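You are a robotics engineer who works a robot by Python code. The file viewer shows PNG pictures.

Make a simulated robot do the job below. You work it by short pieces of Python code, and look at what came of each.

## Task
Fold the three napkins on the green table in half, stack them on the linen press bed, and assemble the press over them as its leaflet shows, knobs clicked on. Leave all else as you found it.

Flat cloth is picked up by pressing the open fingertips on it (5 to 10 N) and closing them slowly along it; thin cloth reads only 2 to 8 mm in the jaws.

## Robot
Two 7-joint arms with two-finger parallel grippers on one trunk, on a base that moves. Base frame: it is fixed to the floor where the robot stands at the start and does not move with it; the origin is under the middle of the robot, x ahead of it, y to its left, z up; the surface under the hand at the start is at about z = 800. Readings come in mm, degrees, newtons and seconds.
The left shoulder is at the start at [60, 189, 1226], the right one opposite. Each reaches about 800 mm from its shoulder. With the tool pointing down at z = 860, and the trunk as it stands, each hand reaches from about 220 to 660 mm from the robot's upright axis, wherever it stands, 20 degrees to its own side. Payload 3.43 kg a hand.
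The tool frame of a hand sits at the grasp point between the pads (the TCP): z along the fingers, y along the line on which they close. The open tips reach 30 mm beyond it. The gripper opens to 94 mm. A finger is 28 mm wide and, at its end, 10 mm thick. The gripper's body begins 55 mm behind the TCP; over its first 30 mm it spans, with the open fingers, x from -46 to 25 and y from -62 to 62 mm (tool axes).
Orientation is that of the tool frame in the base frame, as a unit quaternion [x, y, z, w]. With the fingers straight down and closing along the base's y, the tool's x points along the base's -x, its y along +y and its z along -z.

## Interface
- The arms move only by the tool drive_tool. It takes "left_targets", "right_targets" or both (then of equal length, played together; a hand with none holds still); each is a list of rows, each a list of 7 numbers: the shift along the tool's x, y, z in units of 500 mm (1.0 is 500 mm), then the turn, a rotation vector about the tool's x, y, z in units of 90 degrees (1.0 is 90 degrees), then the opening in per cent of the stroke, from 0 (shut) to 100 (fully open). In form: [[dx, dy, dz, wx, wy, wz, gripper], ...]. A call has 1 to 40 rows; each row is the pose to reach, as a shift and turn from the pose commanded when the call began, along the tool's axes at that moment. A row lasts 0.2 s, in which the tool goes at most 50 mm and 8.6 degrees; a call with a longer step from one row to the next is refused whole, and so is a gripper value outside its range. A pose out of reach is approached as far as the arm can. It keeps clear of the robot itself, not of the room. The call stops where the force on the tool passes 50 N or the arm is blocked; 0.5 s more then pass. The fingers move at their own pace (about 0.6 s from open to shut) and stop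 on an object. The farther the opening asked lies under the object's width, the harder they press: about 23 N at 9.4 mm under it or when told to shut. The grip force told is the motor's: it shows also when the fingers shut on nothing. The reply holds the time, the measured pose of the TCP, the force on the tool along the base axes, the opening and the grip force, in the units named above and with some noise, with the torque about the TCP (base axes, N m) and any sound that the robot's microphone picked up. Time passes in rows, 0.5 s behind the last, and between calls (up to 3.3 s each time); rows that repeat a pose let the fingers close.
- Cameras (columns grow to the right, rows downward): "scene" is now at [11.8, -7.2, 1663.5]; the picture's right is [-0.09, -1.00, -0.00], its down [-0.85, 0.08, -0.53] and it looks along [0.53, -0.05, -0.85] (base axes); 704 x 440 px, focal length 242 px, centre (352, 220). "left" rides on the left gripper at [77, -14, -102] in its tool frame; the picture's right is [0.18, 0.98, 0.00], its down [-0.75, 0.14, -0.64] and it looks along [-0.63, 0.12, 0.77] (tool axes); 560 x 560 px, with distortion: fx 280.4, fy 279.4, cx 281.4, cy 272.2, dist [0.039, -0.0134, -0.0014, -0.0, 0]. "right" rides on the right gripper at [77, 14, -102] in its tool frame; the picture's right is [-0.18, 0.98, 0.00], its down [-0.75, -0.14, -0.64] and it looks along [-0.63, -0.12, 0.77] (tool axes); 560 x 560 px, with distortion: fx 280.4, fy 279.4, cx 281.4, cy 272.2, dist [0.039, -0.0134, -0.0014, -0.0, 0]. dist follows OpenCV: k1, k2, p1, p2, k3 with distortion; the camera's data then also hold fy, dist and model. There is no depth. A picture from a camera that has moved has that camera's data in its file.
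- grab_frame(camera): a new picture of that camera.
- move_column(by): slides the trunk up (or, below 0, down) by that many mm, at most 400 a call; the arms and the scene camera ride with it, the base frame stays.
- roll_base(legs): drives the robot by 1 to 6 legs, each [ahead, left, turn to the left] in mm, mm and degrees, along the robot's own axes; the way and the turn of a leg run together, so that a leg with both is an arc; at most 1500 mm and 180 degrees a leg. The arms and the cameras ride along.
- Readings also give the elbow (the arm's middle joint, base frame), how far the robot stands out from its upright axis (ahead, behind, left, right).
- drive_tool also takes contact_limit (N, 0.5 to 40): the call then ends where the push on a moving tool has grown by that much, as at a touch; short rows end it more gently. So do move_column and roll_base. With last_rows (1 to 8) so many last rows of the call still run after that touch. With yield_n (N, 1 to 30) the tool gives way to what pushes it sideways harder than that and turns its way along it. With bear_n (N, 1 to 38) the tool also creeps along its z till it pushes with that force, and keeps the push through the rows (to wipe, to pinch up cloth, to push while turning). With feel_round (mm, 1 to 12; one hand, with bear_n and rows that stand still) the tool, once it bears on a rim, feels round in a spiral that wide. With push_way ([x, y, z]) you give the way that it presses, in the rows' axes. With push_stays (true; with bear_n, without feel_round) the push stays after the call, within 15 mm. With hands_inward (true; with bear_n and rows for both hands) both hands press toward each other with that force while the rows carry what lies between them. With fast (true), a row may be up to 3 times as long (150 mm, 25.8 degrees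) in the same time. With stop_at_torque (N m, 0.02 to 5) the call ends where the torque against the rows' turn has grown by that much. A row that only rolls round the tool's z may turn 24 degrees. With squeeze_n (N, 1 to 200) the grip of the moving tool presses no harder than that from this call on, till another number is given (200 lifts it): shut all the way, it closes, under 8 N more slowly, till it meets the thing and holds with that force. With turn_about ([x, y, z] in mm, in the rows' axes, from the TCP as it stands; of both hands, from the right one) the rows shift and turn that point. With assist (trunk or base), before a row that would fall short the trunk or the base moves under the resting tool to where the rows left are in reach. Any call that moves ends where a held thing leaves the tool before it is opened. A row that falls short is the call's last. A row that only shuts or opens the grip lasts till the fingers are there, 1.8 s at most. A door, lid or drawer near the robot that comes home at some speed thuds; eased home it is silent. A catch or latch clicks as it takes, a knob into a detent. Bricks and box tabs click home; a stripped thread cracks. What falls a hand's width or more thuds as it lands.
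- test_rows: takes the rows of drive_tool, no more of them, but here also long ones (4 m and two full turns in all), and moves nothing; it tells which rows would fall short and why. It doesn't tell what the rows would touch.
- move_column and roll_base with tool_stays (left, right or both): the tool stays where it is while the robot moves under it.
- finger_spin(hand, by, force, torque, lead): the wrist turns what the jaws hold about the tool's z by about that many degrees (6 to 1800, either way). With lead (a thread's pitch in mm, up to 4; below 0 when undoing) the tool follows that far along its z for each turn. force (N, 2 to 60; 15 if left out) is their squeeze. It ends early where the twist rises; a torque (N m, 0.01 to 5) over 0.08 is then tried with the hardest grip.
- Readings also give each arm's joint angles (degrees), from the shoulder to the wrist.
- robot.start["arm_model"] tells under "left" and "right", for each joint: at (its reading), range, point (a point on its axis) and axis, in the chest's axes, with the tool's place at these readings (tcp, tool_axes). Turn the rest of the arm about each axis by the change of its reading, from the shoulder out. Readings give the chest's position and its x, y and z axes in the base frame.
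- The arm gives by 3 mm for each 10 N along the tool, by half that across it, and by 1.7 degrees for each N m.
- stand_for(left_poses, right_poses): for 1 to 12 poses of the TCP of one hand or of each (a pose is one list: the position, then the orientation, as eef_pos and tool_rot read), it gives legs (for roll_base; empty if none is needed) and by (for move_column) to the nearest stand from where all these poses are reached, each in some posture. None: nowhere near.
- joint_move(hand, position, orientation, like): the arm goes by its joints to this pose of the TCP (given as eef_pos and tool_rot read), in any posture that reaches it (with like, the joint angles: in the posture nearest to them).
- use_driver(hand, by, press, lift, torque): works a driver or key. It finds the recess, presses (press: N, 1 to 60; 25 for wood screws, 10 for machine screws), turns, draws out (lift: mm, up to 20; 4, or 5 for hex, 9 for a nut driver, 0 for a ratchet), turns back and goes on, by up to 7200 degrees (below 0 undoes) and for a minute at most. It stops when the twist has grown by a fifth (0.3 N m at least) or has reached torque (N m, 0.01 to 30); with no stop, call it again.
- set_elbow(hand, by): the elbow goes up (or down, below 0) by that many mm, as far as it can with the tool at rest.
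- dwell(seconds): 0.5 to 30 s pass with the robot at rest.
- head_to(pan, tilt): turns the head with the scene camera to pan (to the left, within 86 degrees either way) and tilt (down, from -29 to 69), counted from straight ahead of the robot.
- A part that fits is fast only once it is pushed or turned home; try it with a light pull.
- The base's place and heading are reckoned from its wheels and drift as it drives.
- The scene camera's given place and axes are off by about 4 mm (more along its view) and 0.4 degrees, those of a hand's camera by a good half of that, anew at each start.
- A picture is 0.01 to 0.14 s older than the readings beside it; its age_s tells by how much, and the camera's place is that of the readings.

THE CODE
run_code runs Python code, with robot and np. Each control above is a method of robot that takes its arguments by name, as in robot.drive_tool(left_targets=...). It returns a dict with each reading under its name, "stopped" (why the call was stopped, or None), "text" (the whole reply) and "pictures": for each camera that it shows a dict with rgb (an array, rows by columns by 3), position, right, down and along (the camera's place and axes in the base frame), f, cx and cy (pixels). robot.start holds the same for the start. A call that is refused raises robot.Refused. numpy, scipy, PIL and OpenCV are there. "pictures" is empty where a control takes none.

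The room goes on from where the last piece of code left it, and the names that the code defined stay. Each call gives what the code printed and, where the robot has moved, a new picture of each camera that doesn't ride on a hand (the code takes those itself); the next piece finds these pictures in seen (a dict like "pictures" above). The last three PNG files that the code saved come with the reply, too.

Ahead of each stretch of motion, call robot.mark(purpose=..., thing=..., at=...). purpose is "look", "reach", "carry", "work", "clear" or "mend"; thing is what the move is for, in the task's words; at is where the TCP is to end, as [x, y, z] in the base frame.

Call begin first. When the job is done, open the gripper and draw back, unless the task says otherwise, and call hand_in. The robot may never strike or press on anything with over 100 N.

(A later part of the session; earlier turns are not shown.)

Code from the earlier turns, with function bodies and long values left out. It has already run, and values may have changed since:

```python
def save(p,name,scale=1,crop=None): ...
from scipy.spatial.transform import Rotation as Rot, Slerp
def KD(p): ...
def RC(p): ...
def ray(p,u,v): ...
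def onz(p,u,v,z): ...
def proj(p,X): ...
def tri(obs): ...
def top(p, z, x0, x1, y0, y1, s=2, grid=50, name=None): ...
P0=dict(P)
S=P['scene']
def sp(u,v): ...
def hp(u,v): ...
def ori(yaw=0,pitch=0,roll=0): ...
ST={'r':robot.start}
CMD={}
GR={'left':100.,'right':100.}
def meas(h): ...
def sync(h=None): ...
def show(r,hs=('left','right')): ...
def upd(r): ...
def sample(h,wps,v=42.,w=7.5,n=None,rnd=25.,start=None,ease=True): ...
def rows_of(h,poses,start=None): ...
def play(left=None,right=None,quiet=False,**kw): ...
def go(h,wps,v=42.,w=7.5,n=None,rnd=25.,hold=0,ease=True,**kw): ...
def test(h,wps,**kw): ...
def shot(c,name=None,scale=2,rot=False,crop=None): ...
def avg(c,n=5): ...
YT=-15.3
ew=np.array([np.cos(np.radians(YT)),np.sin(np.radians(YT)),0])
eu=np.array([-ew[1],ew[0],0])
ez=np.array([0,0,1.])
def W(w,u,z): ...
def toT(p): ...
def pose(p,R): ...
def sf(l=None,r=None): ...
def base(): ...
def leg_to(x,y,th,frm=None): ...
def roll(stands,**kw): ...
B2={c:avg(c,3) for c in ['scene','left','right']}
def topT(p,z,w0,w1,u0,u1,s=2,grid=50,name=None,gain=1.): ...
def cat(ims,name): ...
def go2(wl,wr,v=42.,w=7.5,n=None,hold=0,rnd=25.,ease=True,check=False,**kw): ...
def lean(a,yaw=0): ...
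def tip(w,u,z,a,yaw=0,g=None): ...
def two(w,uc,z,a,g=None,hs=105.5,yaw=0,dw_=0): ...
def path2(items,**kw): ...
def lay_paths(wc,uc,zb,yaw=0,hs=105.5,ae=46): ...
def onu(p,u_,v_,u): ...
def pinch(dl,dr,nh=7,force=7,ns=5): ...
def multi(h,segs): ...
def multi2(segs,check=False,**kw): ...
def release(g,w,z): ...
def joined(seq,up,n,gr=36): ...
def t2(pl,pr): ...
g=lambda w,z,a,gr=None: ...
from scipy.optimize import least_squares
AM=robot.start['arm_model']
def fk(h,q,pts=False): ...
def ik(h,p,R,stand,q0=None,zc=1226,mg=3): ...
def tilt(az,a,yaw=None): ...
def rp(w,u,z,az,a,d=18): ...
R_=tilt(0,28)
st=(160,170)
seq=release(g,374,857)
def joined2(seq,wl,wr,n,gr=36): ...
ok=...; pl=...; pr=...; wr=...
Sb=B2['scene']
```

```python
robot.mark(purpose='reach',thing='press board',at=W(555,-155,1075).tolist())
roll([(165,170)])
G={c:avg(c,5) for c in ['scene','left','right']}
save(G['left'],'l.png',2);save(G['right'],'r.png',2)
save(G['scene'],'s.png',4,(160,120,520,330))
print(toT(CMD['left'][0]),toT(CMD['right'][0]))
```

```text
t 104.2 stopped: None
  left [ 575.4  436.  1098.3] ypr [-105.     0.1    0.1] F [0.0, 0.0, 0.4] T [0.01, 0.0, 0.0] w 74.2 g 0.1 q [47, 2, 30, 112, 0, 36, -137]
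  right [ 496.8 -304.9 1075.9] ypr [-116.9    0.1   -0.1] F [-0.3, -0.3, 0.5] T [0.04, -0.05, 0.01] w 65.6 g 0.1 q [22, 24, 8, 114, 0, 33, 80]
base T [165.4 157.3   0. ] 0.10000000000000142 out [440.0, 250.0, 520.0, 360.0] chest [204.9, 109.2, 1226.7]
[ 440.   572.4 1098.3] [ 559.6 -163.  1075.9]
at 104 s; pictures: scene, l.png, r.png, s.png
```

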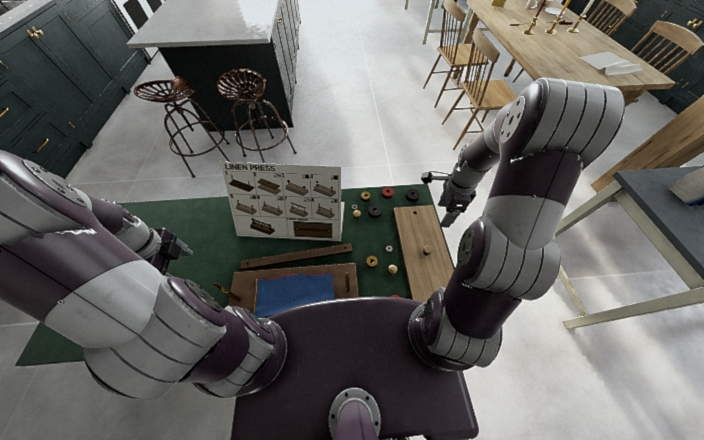

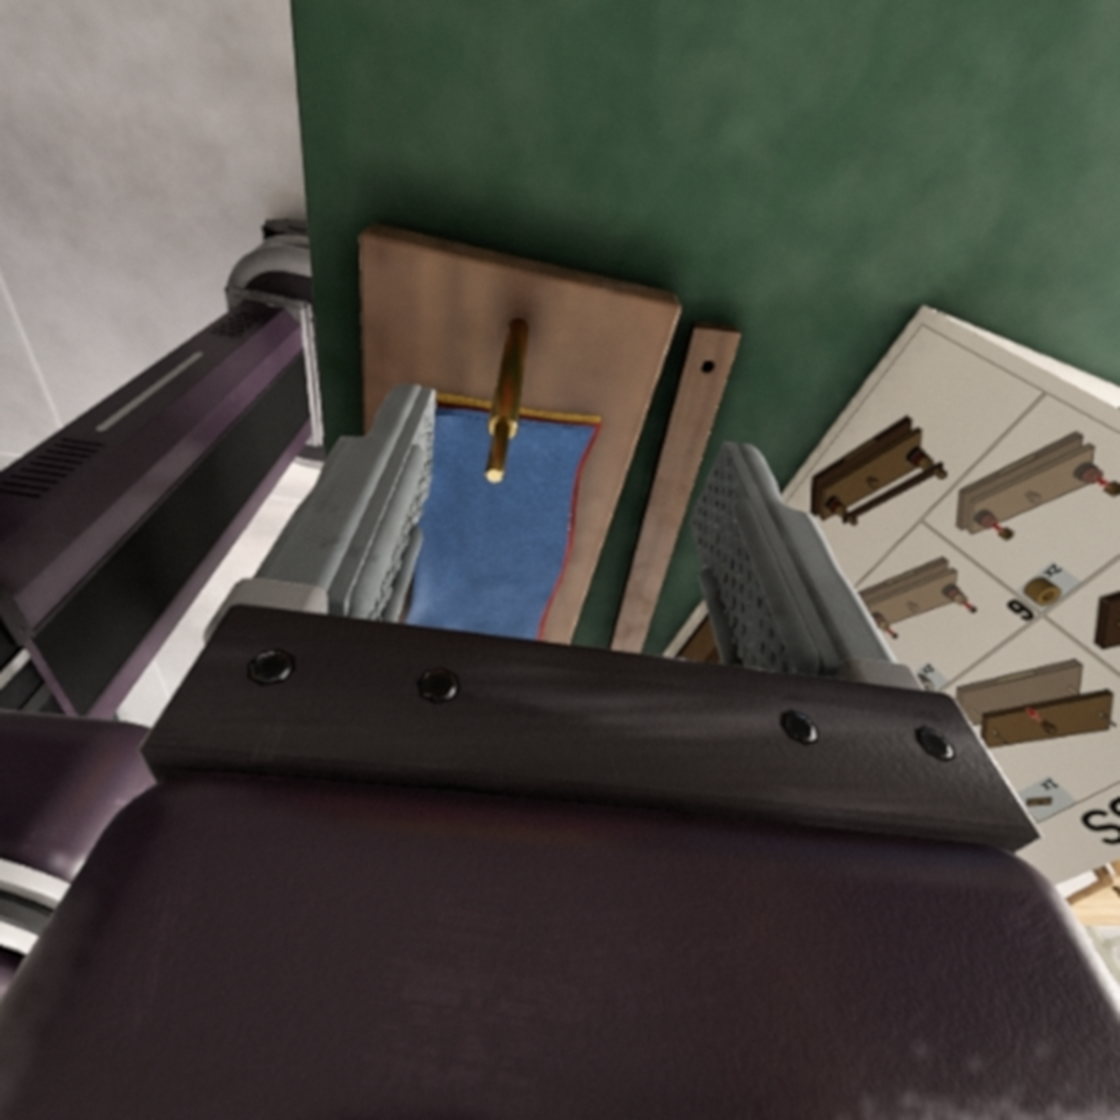

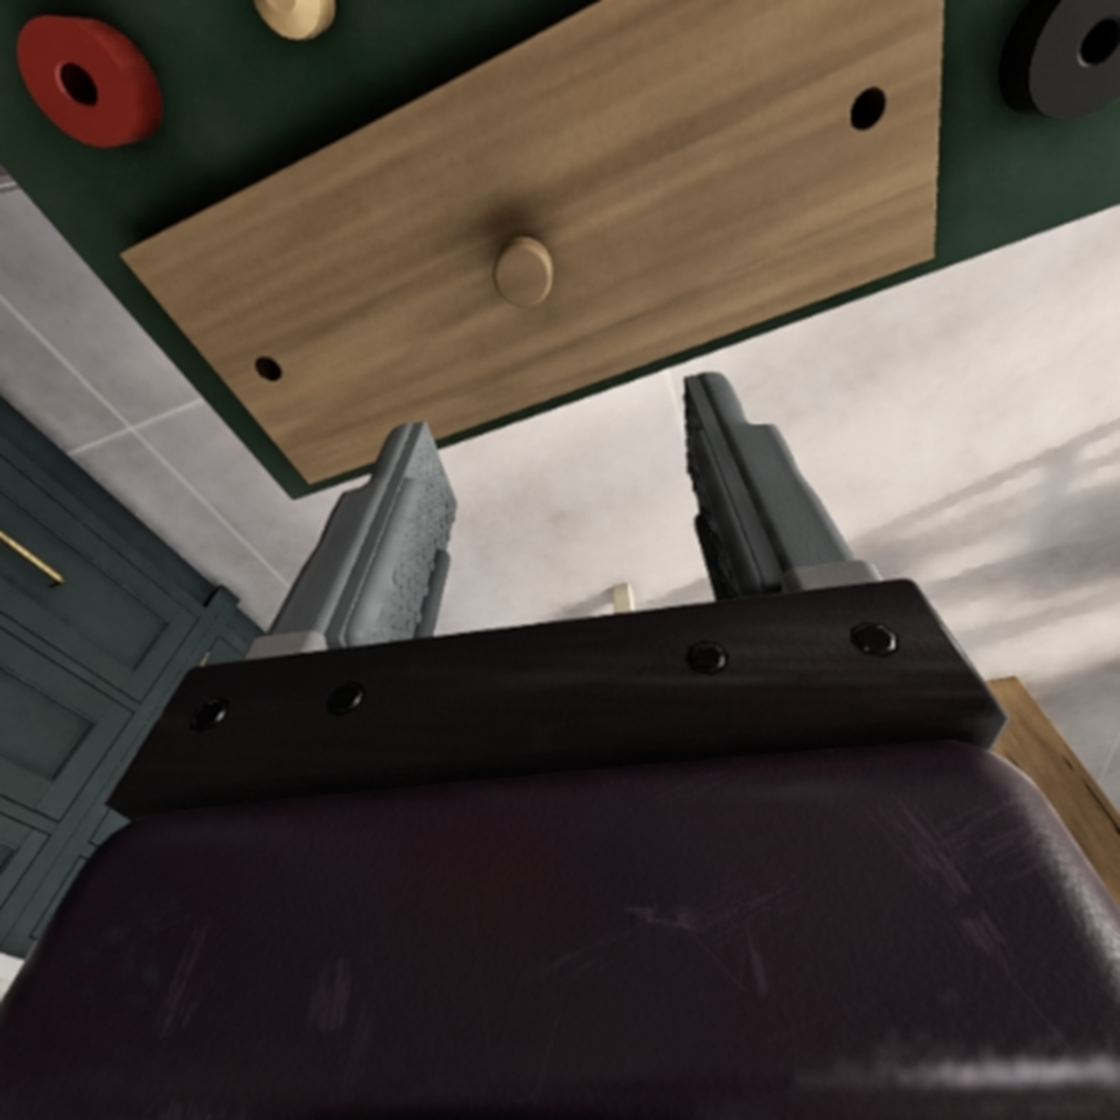

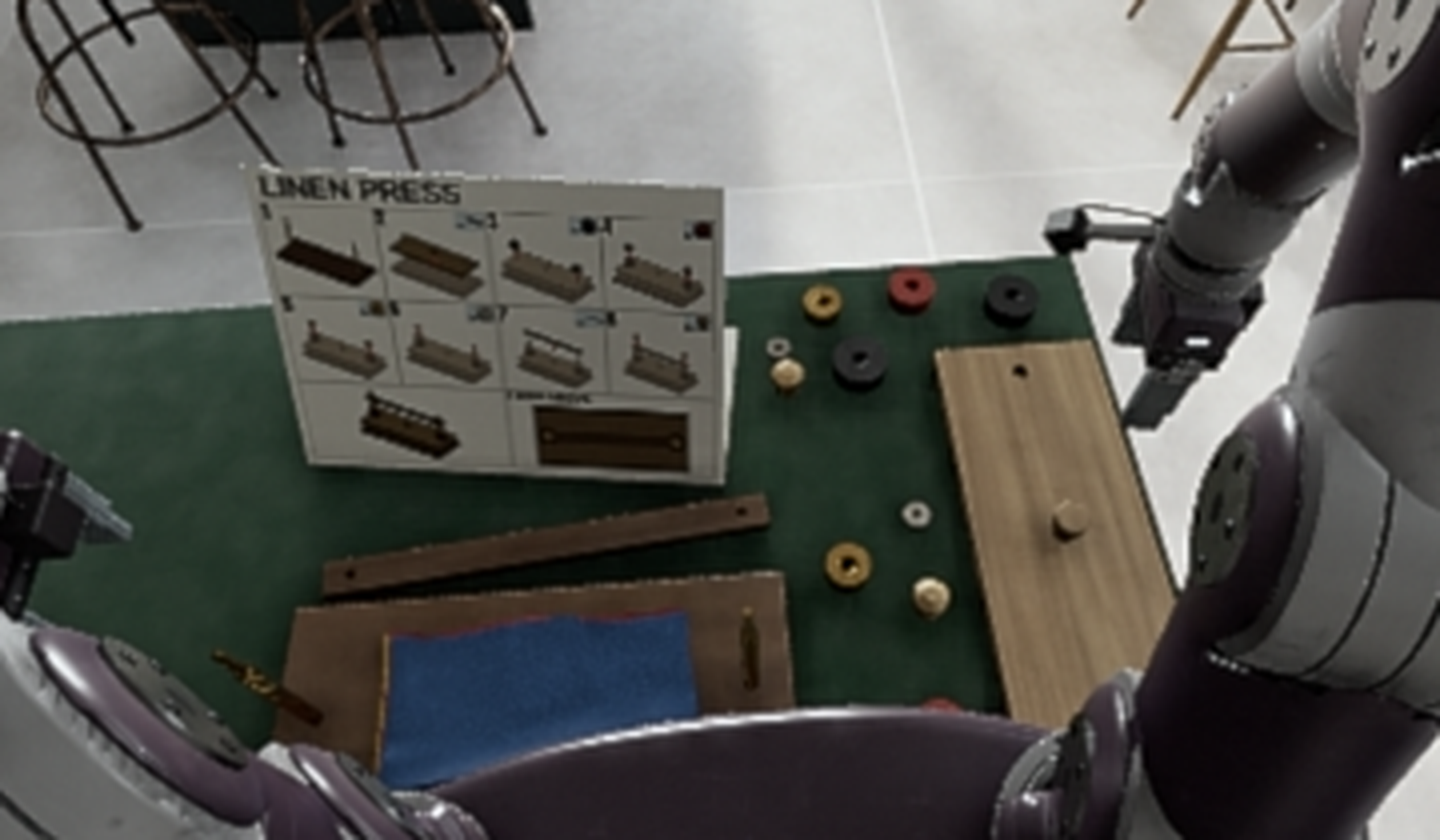

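```python
from scipy.ndimage import map_coordinates, gaussian_filter
from scipy.optimize import minimize
def blob(p,u,v,r=10,dark=True,ch=None):
    im=np.array(p['rgb'],float);g=im.mean(2) if ch is None else im@np.array(ch,float)
    for _ in range(3):
        x0,y0=int(round(u))-r,int(round(v))-r
        s=g[y0:y0+2*r+1,x0:x0+2*r+1]; s=-s if dark else s
        bg=np.median(np.r_[s[0],s[-1],s[:,0],s[:,-1]]);pk=np.sort(s.ravel())[-3:].mean()
        m=np.clip((s-bg)/(pk-bg),0,1);m=np.clip((m-.3)/.4,0,1)
        yy,xx=np.mgrid[:2*r+1,:2*r+1]
        u,v=x0+(m*xx).sum()/m.sum(),y0+(m*yy).sum()/m.sum()
    return u,v
def circ(p,z,w,u,r,arc=(0,360),sign=0,fixr=False,dr=None):
    """fit a level circle at height z (table axes) to the edges in picture p"""
    im=gaussian_filter(np.sqrt(np.array(p['rgb'],float)),(0.5,0.5,0))
    a=np.radians(np.linspace(arc[0],arc[1],72,endpoint=False));cs=np.stack([np.cos(a),np.sin(a)],1)
    if dr is None: dr=max(.35,np.linalg.norm(W(w,u,z)-p['position'])/p['f']*.7)
    def val(c,rr):
        q=c+cs*rr;uv=proj(p,q[:,:1]*ew+q[:,1:]*eu+z*ez)
        return np.stack([map_coordinates(im[...,k],[uv[:,1],uv[:,0]],order=1,mode='nearest') for k in range(3)],1)
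    def cost(x):
        rr=r if fixr else x[2];d=val(x[:2],rr+dr)-val(x[:2],rr-dr)
        return -(np.sqrt(np.linalg.norm(d,axis=1)+.05).mean() if sign==0 else (sign*d.mean(1)).mean())
    best=min(((cost(np.array([w+i,u+j,r])),i,j) for i in np.arange(-3,3.1,1) for j in np.arange(-3,3.1,1)))
    x0=np.array([w+best[1],u+best[2],r])
    s=minimize(cost,x0,method='Nelder-Mead',options=dict(initial_simplex=np.r_[[x0],x0+np.eye(3)*.7],xatol=.02,fatol=1e-4))
    x=s.x
    if fixr:x[2]=r
    return x
def sq(u,v): return (160+u/4-.375,120+v/4-.375)
Sg,Lg,Rg=G['scene'],G['left'],G['right']
hN=blob(Rg,*hp(268,369),11);hF=blob(Rg,*hp(867,108),14)
sF=blob(Sg,*sq(1020,371),4)
print('holeF',toT(tri([(Rg,*hF),(Sg,*sF)])[0]),tri([(Rg,*hF),(Sg,*sF)])[1])
print('corner FR',toT(tri([(Rg,*hp(934,258)),(Sg,*sq(1089,341))])[0]))
print('knob',toT(tri([(Rg,*hp(522,272)),(Sg,*sq(1071,517))])[0]))
for z in (808,812,816,820):
    a,b=toT(onz(Rg,*hN,z)),toT(onz(Rg,*hF,z));print(z,a,b,np.linalg.norm(a-b),'scene',toT(onz(Sg,*sF,z)),'hole r',circ(Rg,z,b[0],b[1],8,sign=1))
print('rodL tip',toT(tri([(Lg,*hp(494,475)),(Sg,*sq(219,655))])[0]),tri([(Lg,*hp(494,475)),(Sg,*sq(219,655))])[1])
print('rodL base',toT(tri([(Lg,*hp(518,330)),(Sg,*sq(315,718))])[0]))
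print('barL',toT(tri([(Lg,*hp(708,366)),(Sg,*sq(350,574))])[0]))
print('bedFL',toT(tri([(Lg,*hp(679,307)),(Sg,*sq(297,608))])[0]))
for z in (990,1000,1010):print(z,toT(onz(Sg,*sq(219,655),z)),toT(onz(Sg,*sq(748,611),z)),toT(onz(Lg,*hp(494,475),z)))
save(Lg,'l.png',10,(220,140,290,260));save(Sg,'s.png',14,(200,260,370,310));save(Rg,'r.png',10,(220,90,300,170))
```

```text
holeF [ 731.8 -167.9  796.9] [0.2, 0.2]
corner FR [ 766.7 -257.6  793.5]
knob [ 536.9 -160.5  843.5]
808 [ 347.9 -158.1  808. ] [ 727.5 -165.8  808. ] 379.77281012395355 scene [ 724.9 -163.6  808. ] hole r [ 727.5 -165.9    8.1]
812 [ 350.5 -157.4  812. ] [ 726.1 -165.   812. ] 375.66160243654963 scene [ 722.3 -162.1  812. ] hole r [ 726.  -165.1    8. ]
816 [ 353.1 -156.6  816. ] [ 724.6 -164.2  816. ] 371.55039474914537 scene [ 719.8 -160.6  816. ] hole r [ 724.5 -164.3    7.9]
820 [ 355.7 -155.9  820. ] [ 723.1 -163.4  820. ] 367.43918706174134 scene [ 717.2 -159.1  820. ] hole r [ 723.  -163.5    7.8]
rodL tip [419.4 516.1 998.8] [1.8, 1.8]
rodL base [419.2 517.2 826.7]
barL [554.4 512.2 813.2]
bedFL [519.1 549.8 825.5]
990 [420.7 521.2 990. ] [420.1 147.  990. ] [420.9 509.5 990. ]
1000 [ 417.1  515.8 1000. ] [ 416.5  147.1 1000. ] [ 421.1  516.1 1000. ]
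1010 [ 413.5  510.3 1010. ] [ 412.9  147.2 1010. ] [ 421.2  522.8 1010. ]
at 104 s; pictures: l.png, r.png
```

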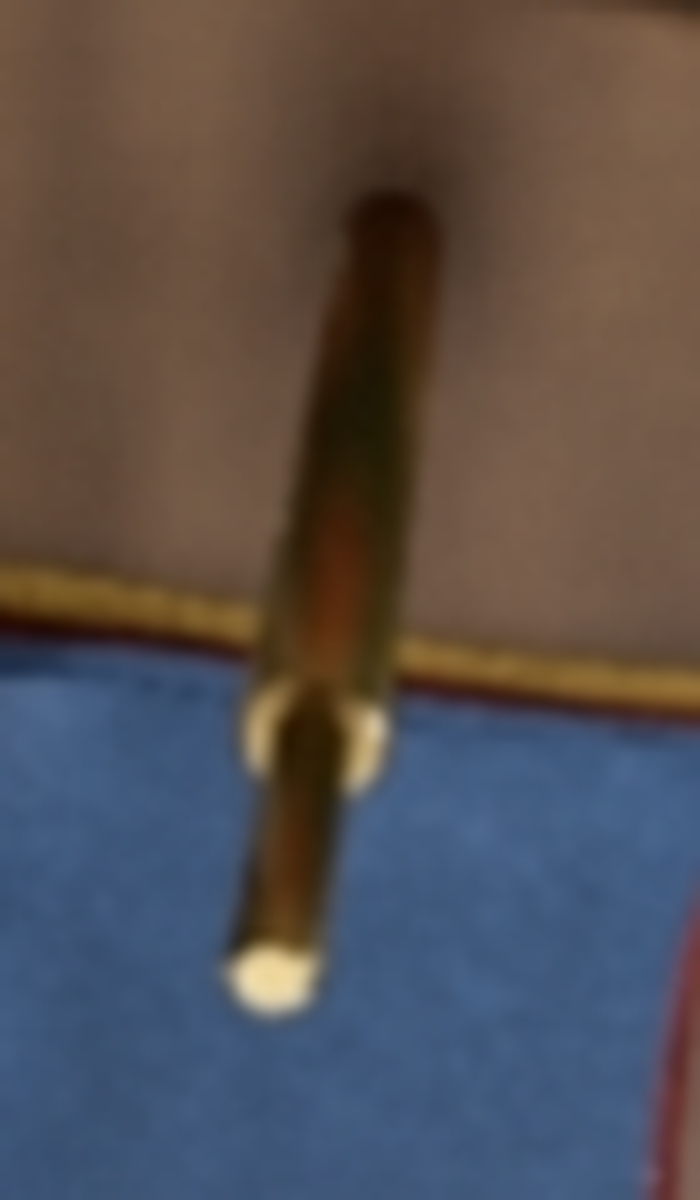

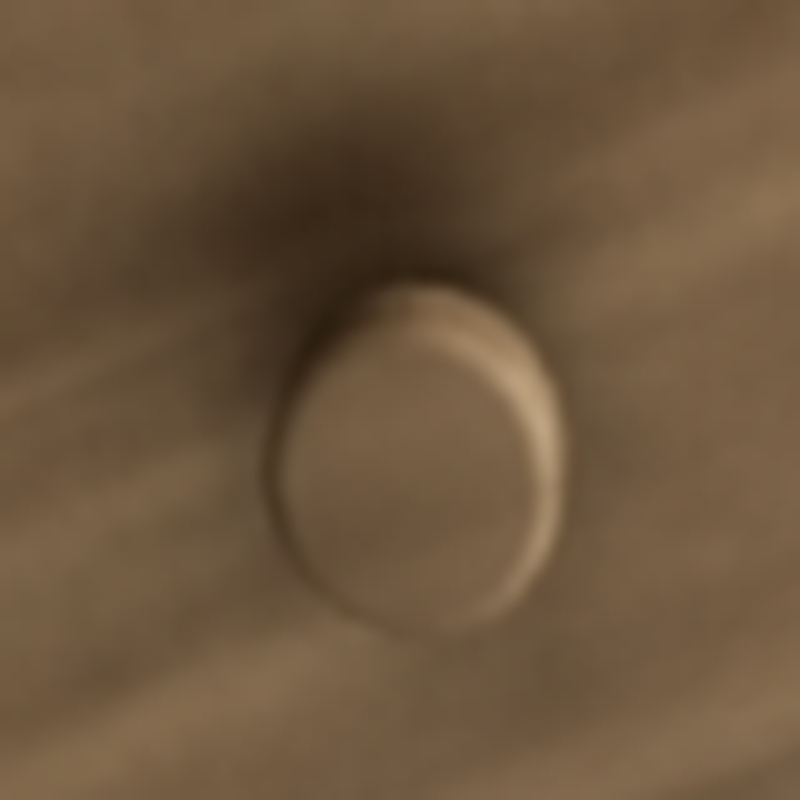

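```python
def onvert(p,u_,v_,w,u):
    o,d=ray(p,u_,v_);c=W(w,u,0);t=((c-o)[:2]@d[:2])/(d[:2]@d[:2]);return toT(o+d*t)
print('knob top',onvert(Rg,260.6,137.1,539,-160.1),circ(Rg,856,539,-160,12))
print('shoulder',onvert(Lg,251.2,213.3,421,516.3),'tip',onvert(Lg,246.8,237.3,421,516.3))
robot.mark(purpose='reach',thing='press board',at=W(539,-160,856).tolist())
go('right',[(W(540,-160,930),ori(YT-103.2),58),(W(539,-160.1,856),ori(YT-103.2),55)],v=36)
H1=avg('right',3);save(H1,'r.png',2)
```

```text
knob top [ 537.8 -159.2  852.9] [ 538.  -159.    13.4]
shoulder [421.5 516.3 958.1] tip [ 421.1  516.3 1000.3]
t 106.4 stopped: None
  right [ 477.9 -297.7  854.7] ypr [-118.4   -0.1   -0.2] F [0.0, -0.4, 0.5] T [0.05, -0.02, 0.01] w 51.5 g 0.1 q [23, 53, 22, 102, 2, 3, 78]
  | right joints allow a turn about the tool's z of: [250.0, -360.0]
at 106 s; pictures: scene, r.png
```

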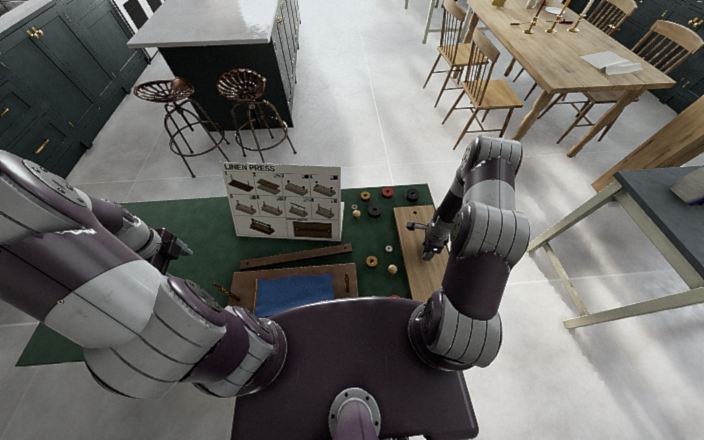

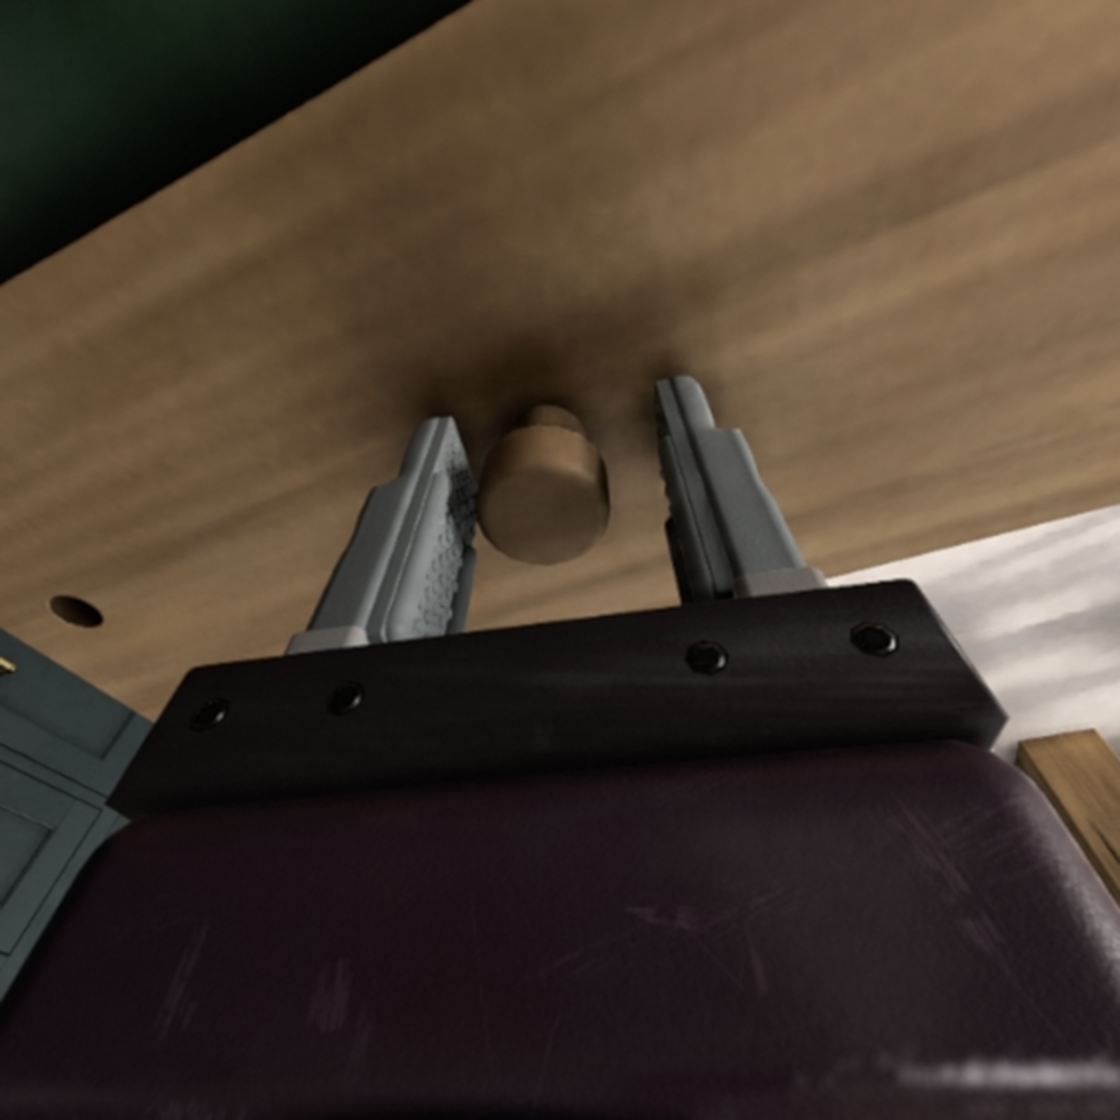

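```python
def tool_of(p,h):
    """tool pose that belongs to a hand picture"""
    s=-1 if h=='left' else 1
    Mc=CAMR[h];R=RC(p)@Mc.T
    return np.array(p['position'])-R@np.array([77,14*s,-102.]),Rot.from_matrix(R)
CAMR={}
for h in ('left','right'):
    CAMR[h]=Rot.from_quat(robot.start[h+'_tool_rot']).as_matrix().T@RC(P0[h])
    print(h,Rot.from_quat(robot.start[h+'_tool_rot']).inv().apply(P0[h]['position']-np.array(robot.start[h+'_eef_pos'])))
def intool(p,h,X):
    t,R=tool_of(p,h);return R.inv().apply(X-t)
h1=blob(H1,*hp(77,611),16)
X,e=tri([(Rg,*hN),(H1,*h1)]);print('holeN',toT(X),e,toT(onz(H1,*h1,817.5)))
for z in (851,853,855):
    c=circ(H1,z,539,-160,13,arc=(170,370));print(z,c,intool(H1,'right',W(c[0],c[1],z)))
print('tips mid',[intool(H1,'right',onz(H1,*hp(*q),825)) for q in [(453,417),(656,380)]])
wb=[(W(539,-160,1000),ori(YT-100),0),(W(490,-90,1075),ori(YT-75),0),(W(418.5,331.6,1075),ori(YT-12.4),0),(W(418.5,331.6,890),ori(YT-12.4),0)]
test('right',wb);
```

```text
left [  76.9  -13.4 -102.9]
right [  76.2   14.4 -102.2]
holeN [ 352.9 -156.2  816. ] [0.4, 0.4] [ 355.2 -155.1  817.5]
851 [ 538.4 -160.8   12.7] [-0.1 -2.3  3.5]
853 [ 536.1 -158.3   15.5] [ 1.8 -5.1  1.5]
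855 [ 536.6 -157.5   15.2] [ 2.8 -4.9 -0.5]
tips mid [array([ 15.9, -26.3,  29.6]), array([16.2, 25.6, 29.5])]
23 right hand would fall short: row 20, 21, 22, 23 (row 20: the arm would meet the robot's body; short by 38.0 mm and 0.0 degrees; another posture of the arm reaches the last pose; with assist the robot looks for a place from which the rows are in reach)
at 106 s; pictures: scene
```

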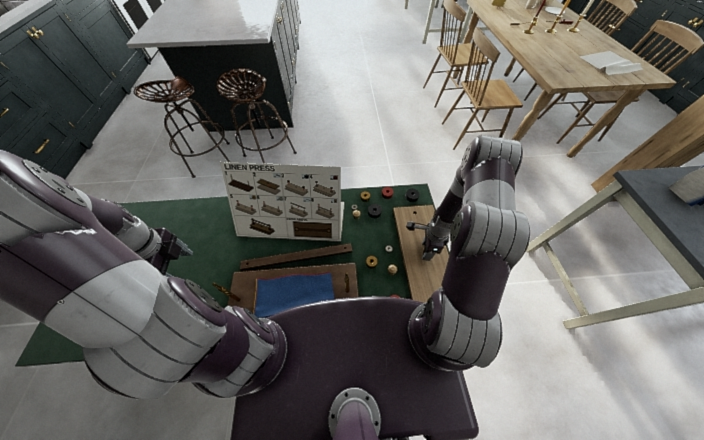

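```python
topT(H1,853,505,575,-195,-125,12,grid=10,name='t.png',gain=1.6)
def tq(h,wps,dz=0,d=(0,0),**kw):
    sh=W(d[0],d[1],dz)
    ps=sample(h,[(q[0]+sh,)+tuple(q[1:]) for q in wps],**kw)
    if len(ps)>40: ps=[ps[int(i)] for i in np.linspace(0,len(ps)-1,40)]
    t=robot.test_rows(**{h+'_targets':rows_of(h,ps)})['text'];return f'{len(ps)} '+t.split('; with assist')[0]
for dz in (50,80,110):
    print('trunk',-dz)
    print(' board',tq('right',wb,dz))
    print(' red1',tq('left',[rp(430,450,1040,150,15),rp(420,100,1040,180,28),rp(370,-11,950,185,28),rp(370,-11,812,185,28)],dz))
    print(' knob1',tq('left',[rp(430,450,1040,140,0),rp(460,100,1040,140,0),rp(478,-23,950,140,0),rp(478,-23,822,140,0)],dz))
```

```text
trunk -50
 board 24 right hand would fall short: row 22, 23, 24 (row 22: the arm would meet the robot's body; short by 28.0 mm and 0.0 degrees; the last pose is in reach with the trunk moved by 50.0 mm
 red1 25 left hand would fall short: row 16, 17, 18 (row 16: joint 6 at its end (1 is at the shoulder); short by 28.0 mm and 3.0 degrees; another posture of the arm reaches the last pose
 knob1 23 every row is in reach
trunk -80
 board 25 right hand would fall short: row 24, 25 (row 24: the arm would meet the robot's body; short by 39.0 mm and 0.0 degrees; the last pose is in reach with the trunk moved by -100.0 mm
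 red1 25 left hand would fall short: row 13, 14, 15, 16, 17, 18, 19, 20 (row 13: joint 6 at its end (1 is at the shoulder); short by 11.0 mm and 1.0 degrees; another posture of the arm reaches the last pose
 knob1 23 every row is in reach
trunk -110
 board 25 right hand would fall short: row 20, 24, 25 (row 20: joint 6 at its end (1 is at the shoulder); short by 11.0 mm and 2.0 degrees; the last pose is in reach with the trunk moved by -50.0 mm
 red1 25 left hand would fall short: row 10, 11, 12, 13, 14, 15, 16, 17, 18, 19, 20, 21 (row 10: joint 6 at its end (1 is at the shoulder); short by 13.0 mm and 1.0 degrees; another posture of the arm reaches the last pose
 knob1 23 every row is in reach
at 106 s; pictures: scene, t.png
```

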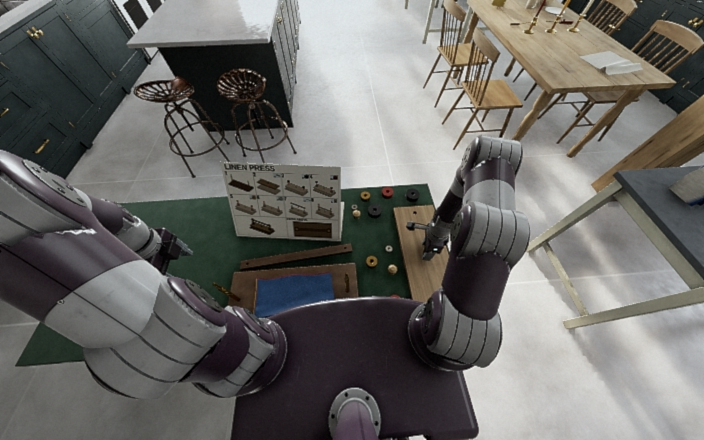

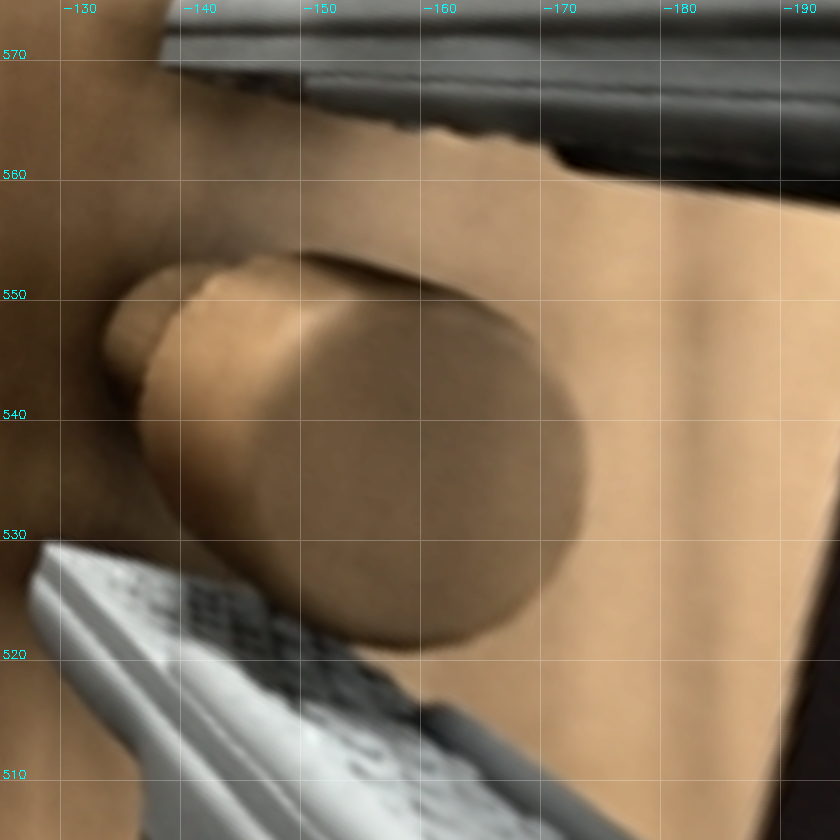

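```python
for dz in (0,70):
  for d in [(20,0),(0,-40),(20,-30),(40,-40),(60,-60),(0,-90),(80,0)]:
    print(-dz,d,tq('right',wb,dz,d)[:110])
```

```text
0 (20, 0) 23 every row is in reach
0 (0, -40) 23 right hand would fall short: row 20, 21, 22, 23 (row 20: the arm would meet the robot's body; short by 38.0
0 (20, -30) 23 every row is in reach
0 (40, -40) 23 every row is in reach
0 (60, -60) 23 every row is in reach
0 (0, -90) 23 right hand would fall short: row 20, 21, 22, 23 (row 20: the arm would meet the robot's body; short by 35.0
0 (80, 0) 23 every row is in reach
-70 (20, 0) 25 every row is in reach
-70 (0, -40) 25 right hand would fall short: row 23, 24, 25 (row 23: the arm would meet the robot's body; short by 10.0 mm 
-70 (20, -30) 25 every row is in reach
-70 (40, -40) 25 every row is in reach
-70 (60, -60) 25 every row is in reach
-70 (0, -90) 25 right hand would fall short: row 23, 24, 25 (row 23: the arm would meet the robot's body; short by 9.0 mm a
-70 (80, 0) 25 every row is in reach
at 106 s; pictures: scene
```

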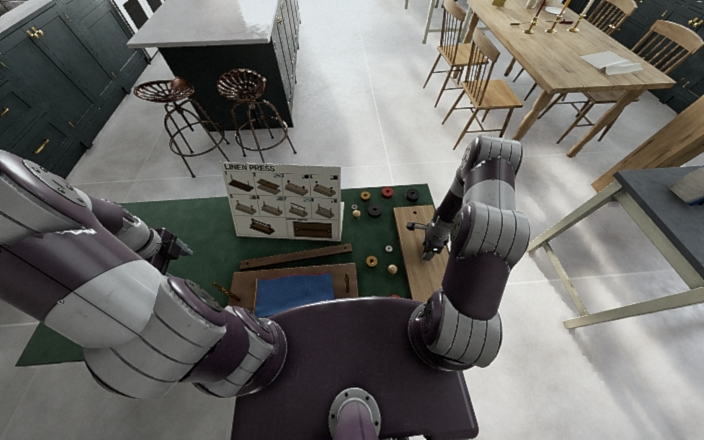

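```python
Rk=ori(YT-103.2)
robot.mark(purpose='reach',thing='press board',at=W(535.3,-159,856).tolist())
play(right=[(W(535.3,-159,856),Rk,45),(W(535.3,-159,856),Rk,0),(W(535.3,-159,856),Rk,0)])
r=ST['r']
if 24<r['right_width']<34 and r['right_grasp_force']>15:
    robot.mark(purpose='carry',thing='press board',at=W(520,-140,1075).tolist())
    ps=multi('right',[([(W(535.3,-159,880),Rk,0)],dict(n=3,ease=False)),([(W(534,-158,960),Rk,0),(W(520,-140,1075),ori(YT-97),0)],dict(n=8))])
    play(right=ps+[ps[-1]])
    H2=avg('right',3);save(H2,'r.png',2)
    h2=blob(H2,*h1,16);print(h1,h2)
```

```text
t 107.3 stopped: None
  right [ 475.  -295.6  854.5] ypr [-118.4   -0.1    0.1] F [0.1, -1.0, 0.1] T [0.11, 0.11, 0.01] w 31.4 g 22.9 q [23, 52, 24, 102, 3, 2, 77]
  | right joints allow a turn about the tool's z of: [250.0, -360.0]
t 110.1 stopped: None
  right [ 465.4 -274.3 1073.5] ypr [-112.4   -0.3    0. ] F [-0.5, -0.4, -10.8] T [0.03, -0.08, 0.02] w 31.4 g 23.3 q [21, 16, 13, 123, 0, 28, 76]
  | right joints allow a turn about the tool's z of: [90.0, -250.0]
(np.float64(38.0469722790469), np.float64(305.2894307249386)) (np.float64(44.24787029341107), np.float64(300.25669767388905))
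at 110 s; pictures: scene, r.png
```

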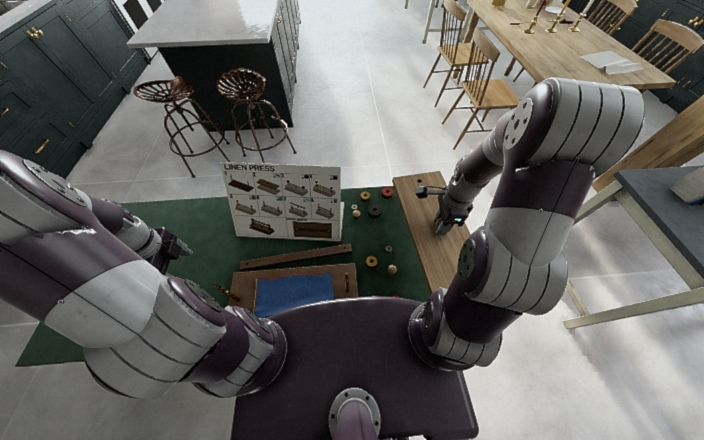

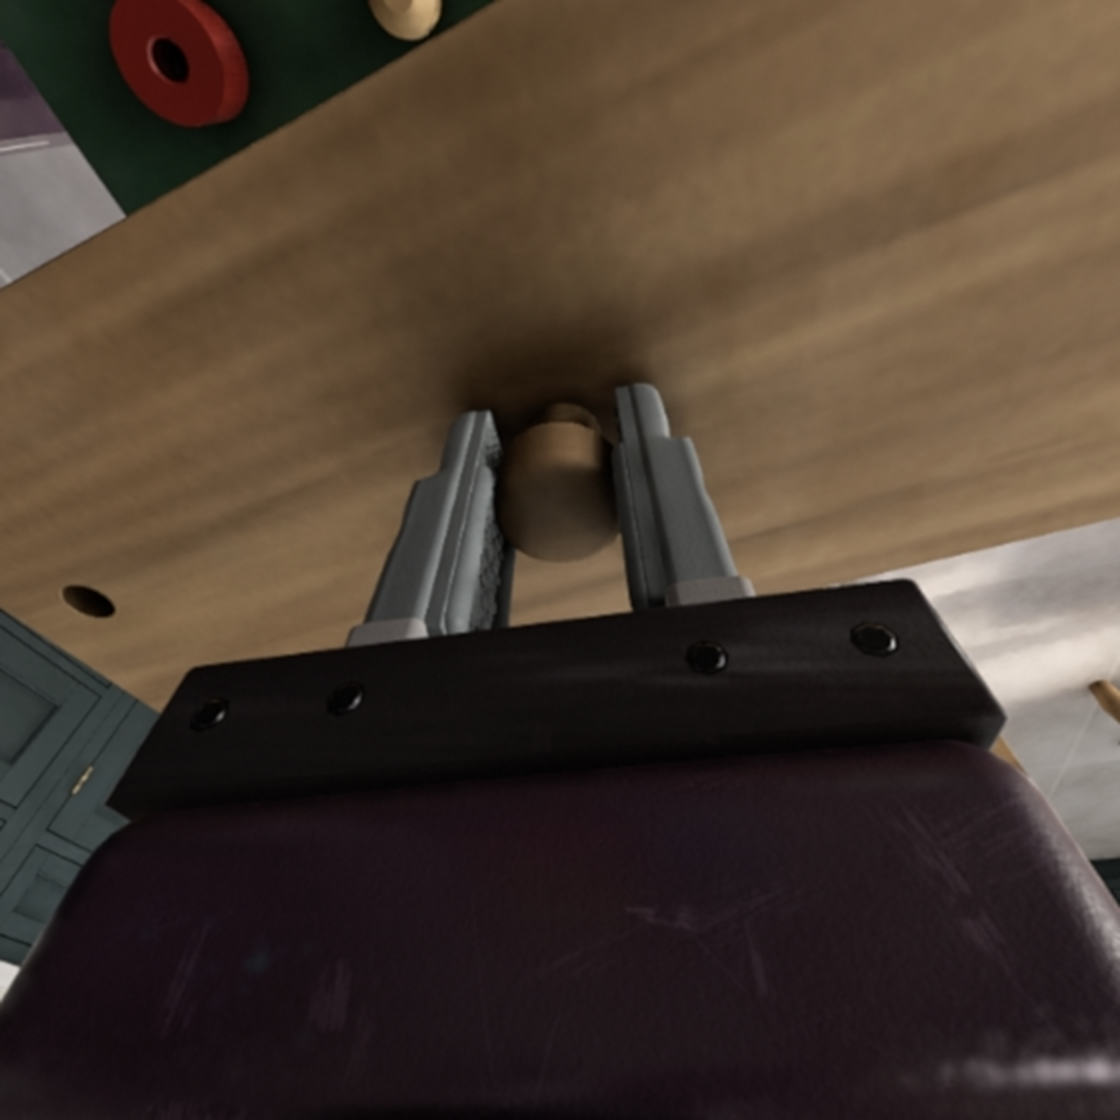

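```python
robot.mark(purpose='carry',thing='press board',at=W(490,-140,1075).tolist())
r=upd(robot.roll_base(legs=[[-30,0,0]]));sync();show(r)
b=base();print(toT([b[0],b[1],0]),b[2]-YT)
G={c:avg(c,8) for c in ['scene','left','right']}
Sg,Lg,Rg=G['scene'],G['left'],G['right']
save(Lg,'l.png',2)
cat([topT(Sg,1000,390,450,485,545,10,grid=10,gain=2),topT(Sg,1000,390,450,115,175,10,grid=10,gain=2),topT(Lg,1000,390,450,485,545,10,grid=10)],'t.png')
topT(Sg,826,330,620,80,600,3,name='s.png',gain=1.5);
```

```text
t 111.5 stopped: None
  left [ 544.9  442.5 1099.2] ypr [-105.    -0.     0.2] F [0.1, -0.2, 0.3] T [0.02, 0.02, 0.0] w 74.2 g 0.0 q [47, 2, 30, 112, 0, 36, -137]
  right [ 433.9 -265.9 1074.1] ypr [-112.4   -0.3    0. ] F [0.1, -0.4, -10.8] T [0.01, -0.03, 0.01] w 31.4 g 23.2 q [21, 16, 13, 122, 0, 28, 76]
[135.9 159.3   0. ] -0.1999999999999993
at 112 s; pictures: scene, l.png, t.png, s.png
```

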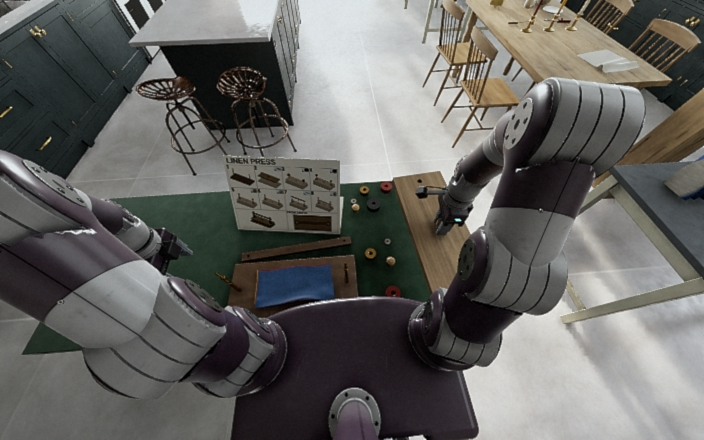

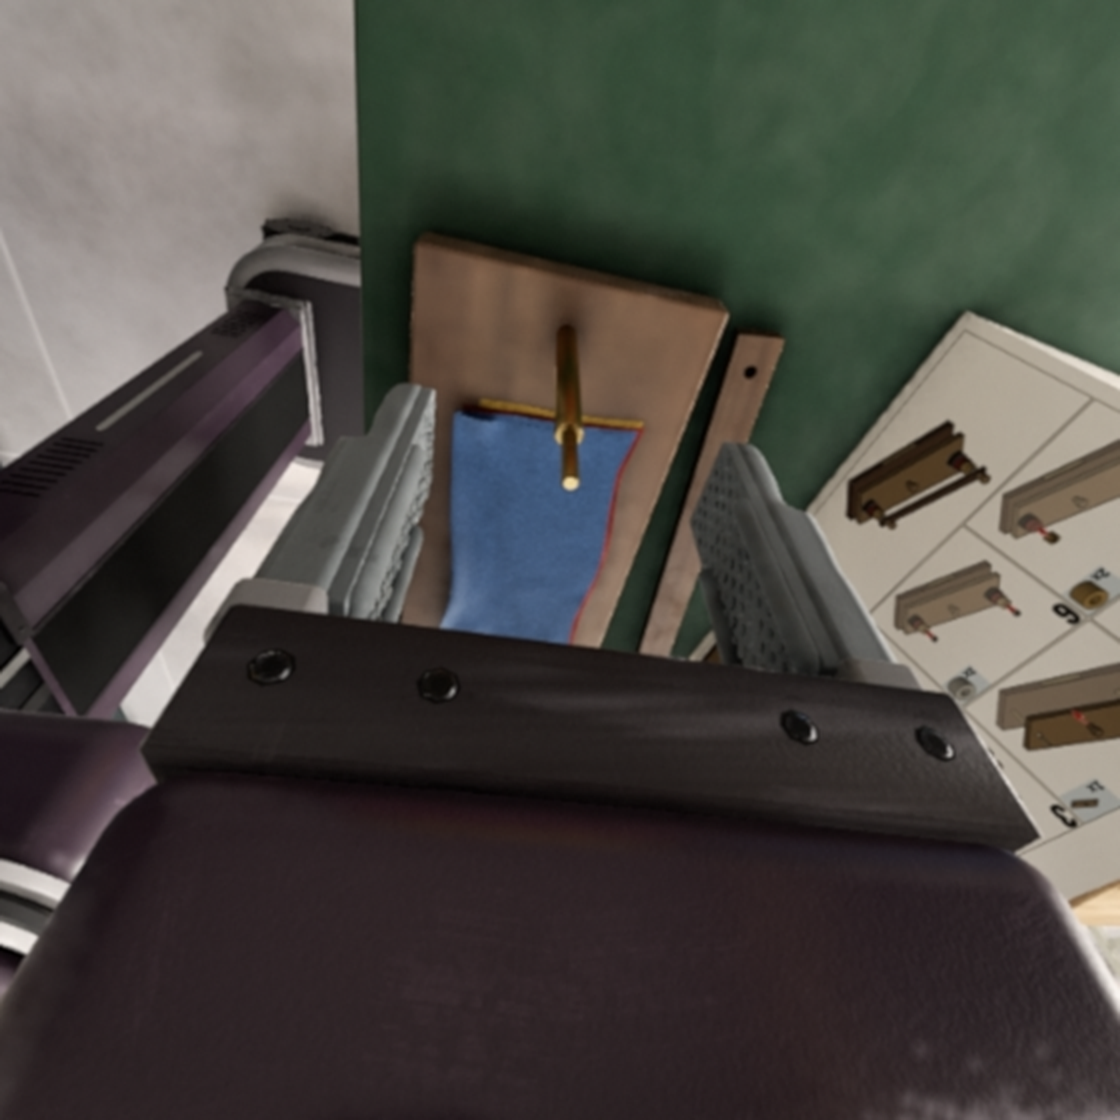

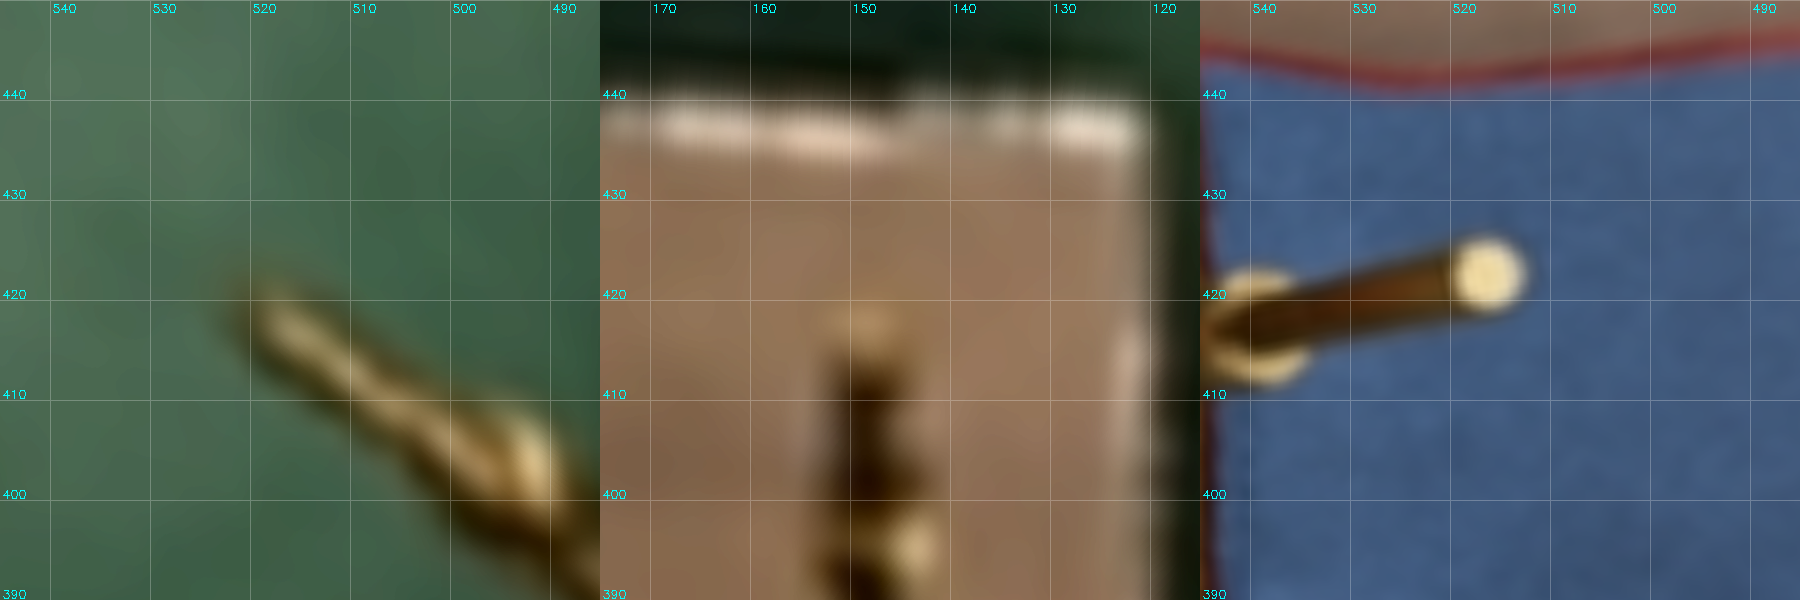

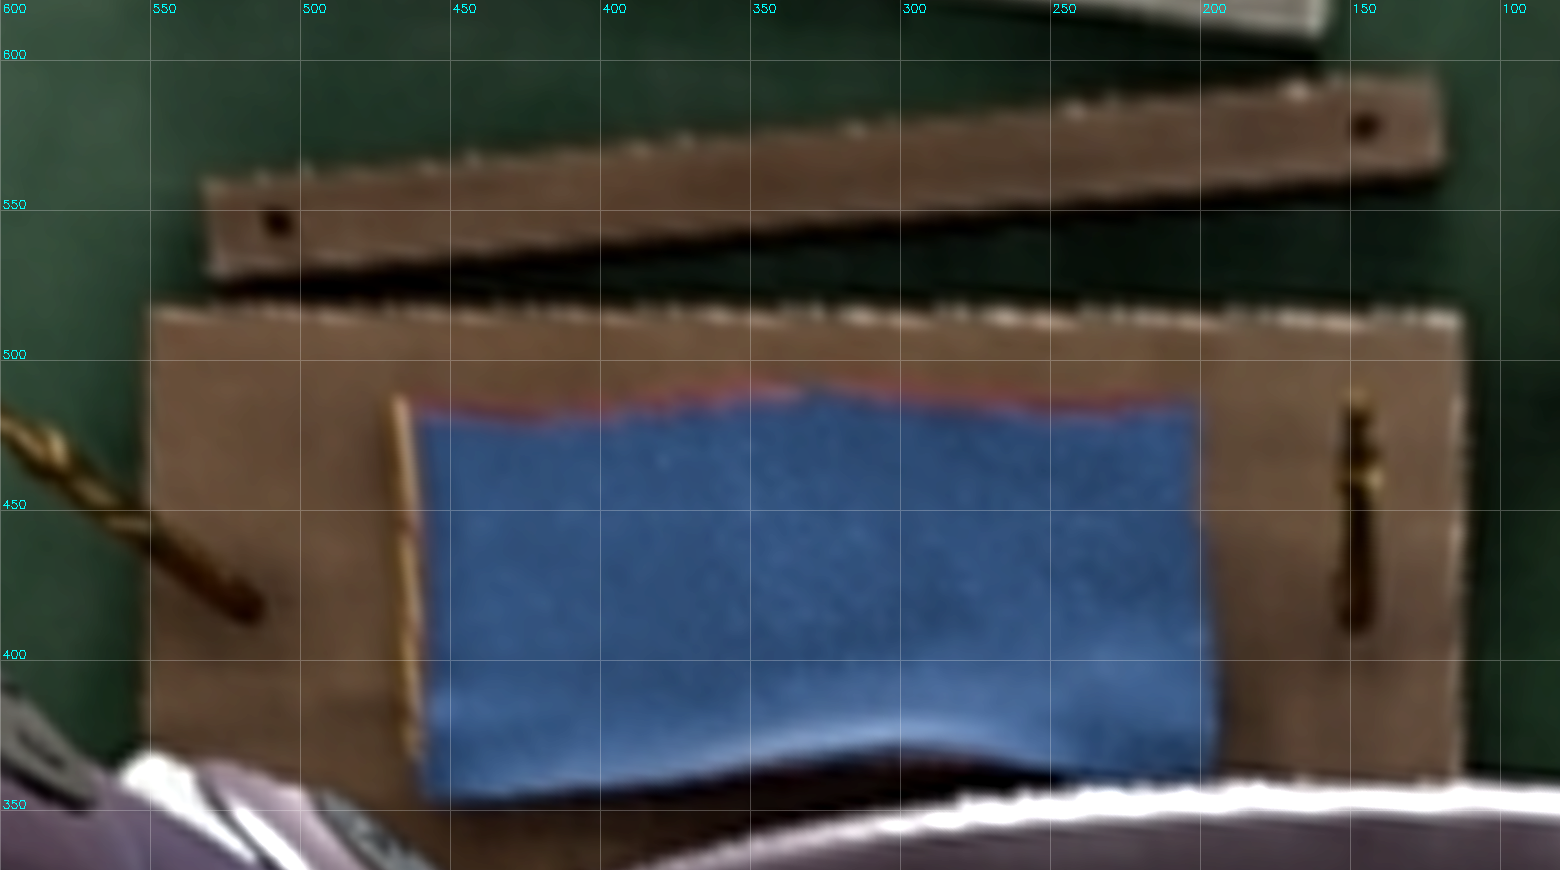

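```python
Rp=ori(YT-12.3)
wb=[(W(520,-90,1076),ori(YT-68),0),(W(500,60,1076),ori(YT-38),0),(W(440,290,1074),ori(YT-15),0),(W(422,331.5,1071),Rp,0)]
print(tq('right',wb+[(W(422,331.5,890),Rp,0)],v=30,w=5))
robot.mark(purpose='carry',thing='press board',at=W(422,331.5,1071).tolist())
go('right',wb,v=30,w=5,rnd=30)
K={c:avg(c,6) for c in ['scene','left','right']}
save(K['left'],'l.png',2);save(K['right'],'r.png',2)
topT(K['scene'],1032,300,540,80,600,3,name='s.png',gain=1.3);
```

```text
29 every row is in reach
t 117.3 stopped: None
  right [ 495.7  209.3 1069.9] ypr [-27.7  -0.   -0.5] F [-0.2, -0.4, -10.7] T [0.03, -0.02, 0.01] w 31.4 g 22.7 q [-58, 33, 9, 96, 0, 42, 71]
  | right joints allow a turn about the tool's z of: [100.0, -240.0]
at 117 s; pictures: scene, l.png, r.png, s.png
```

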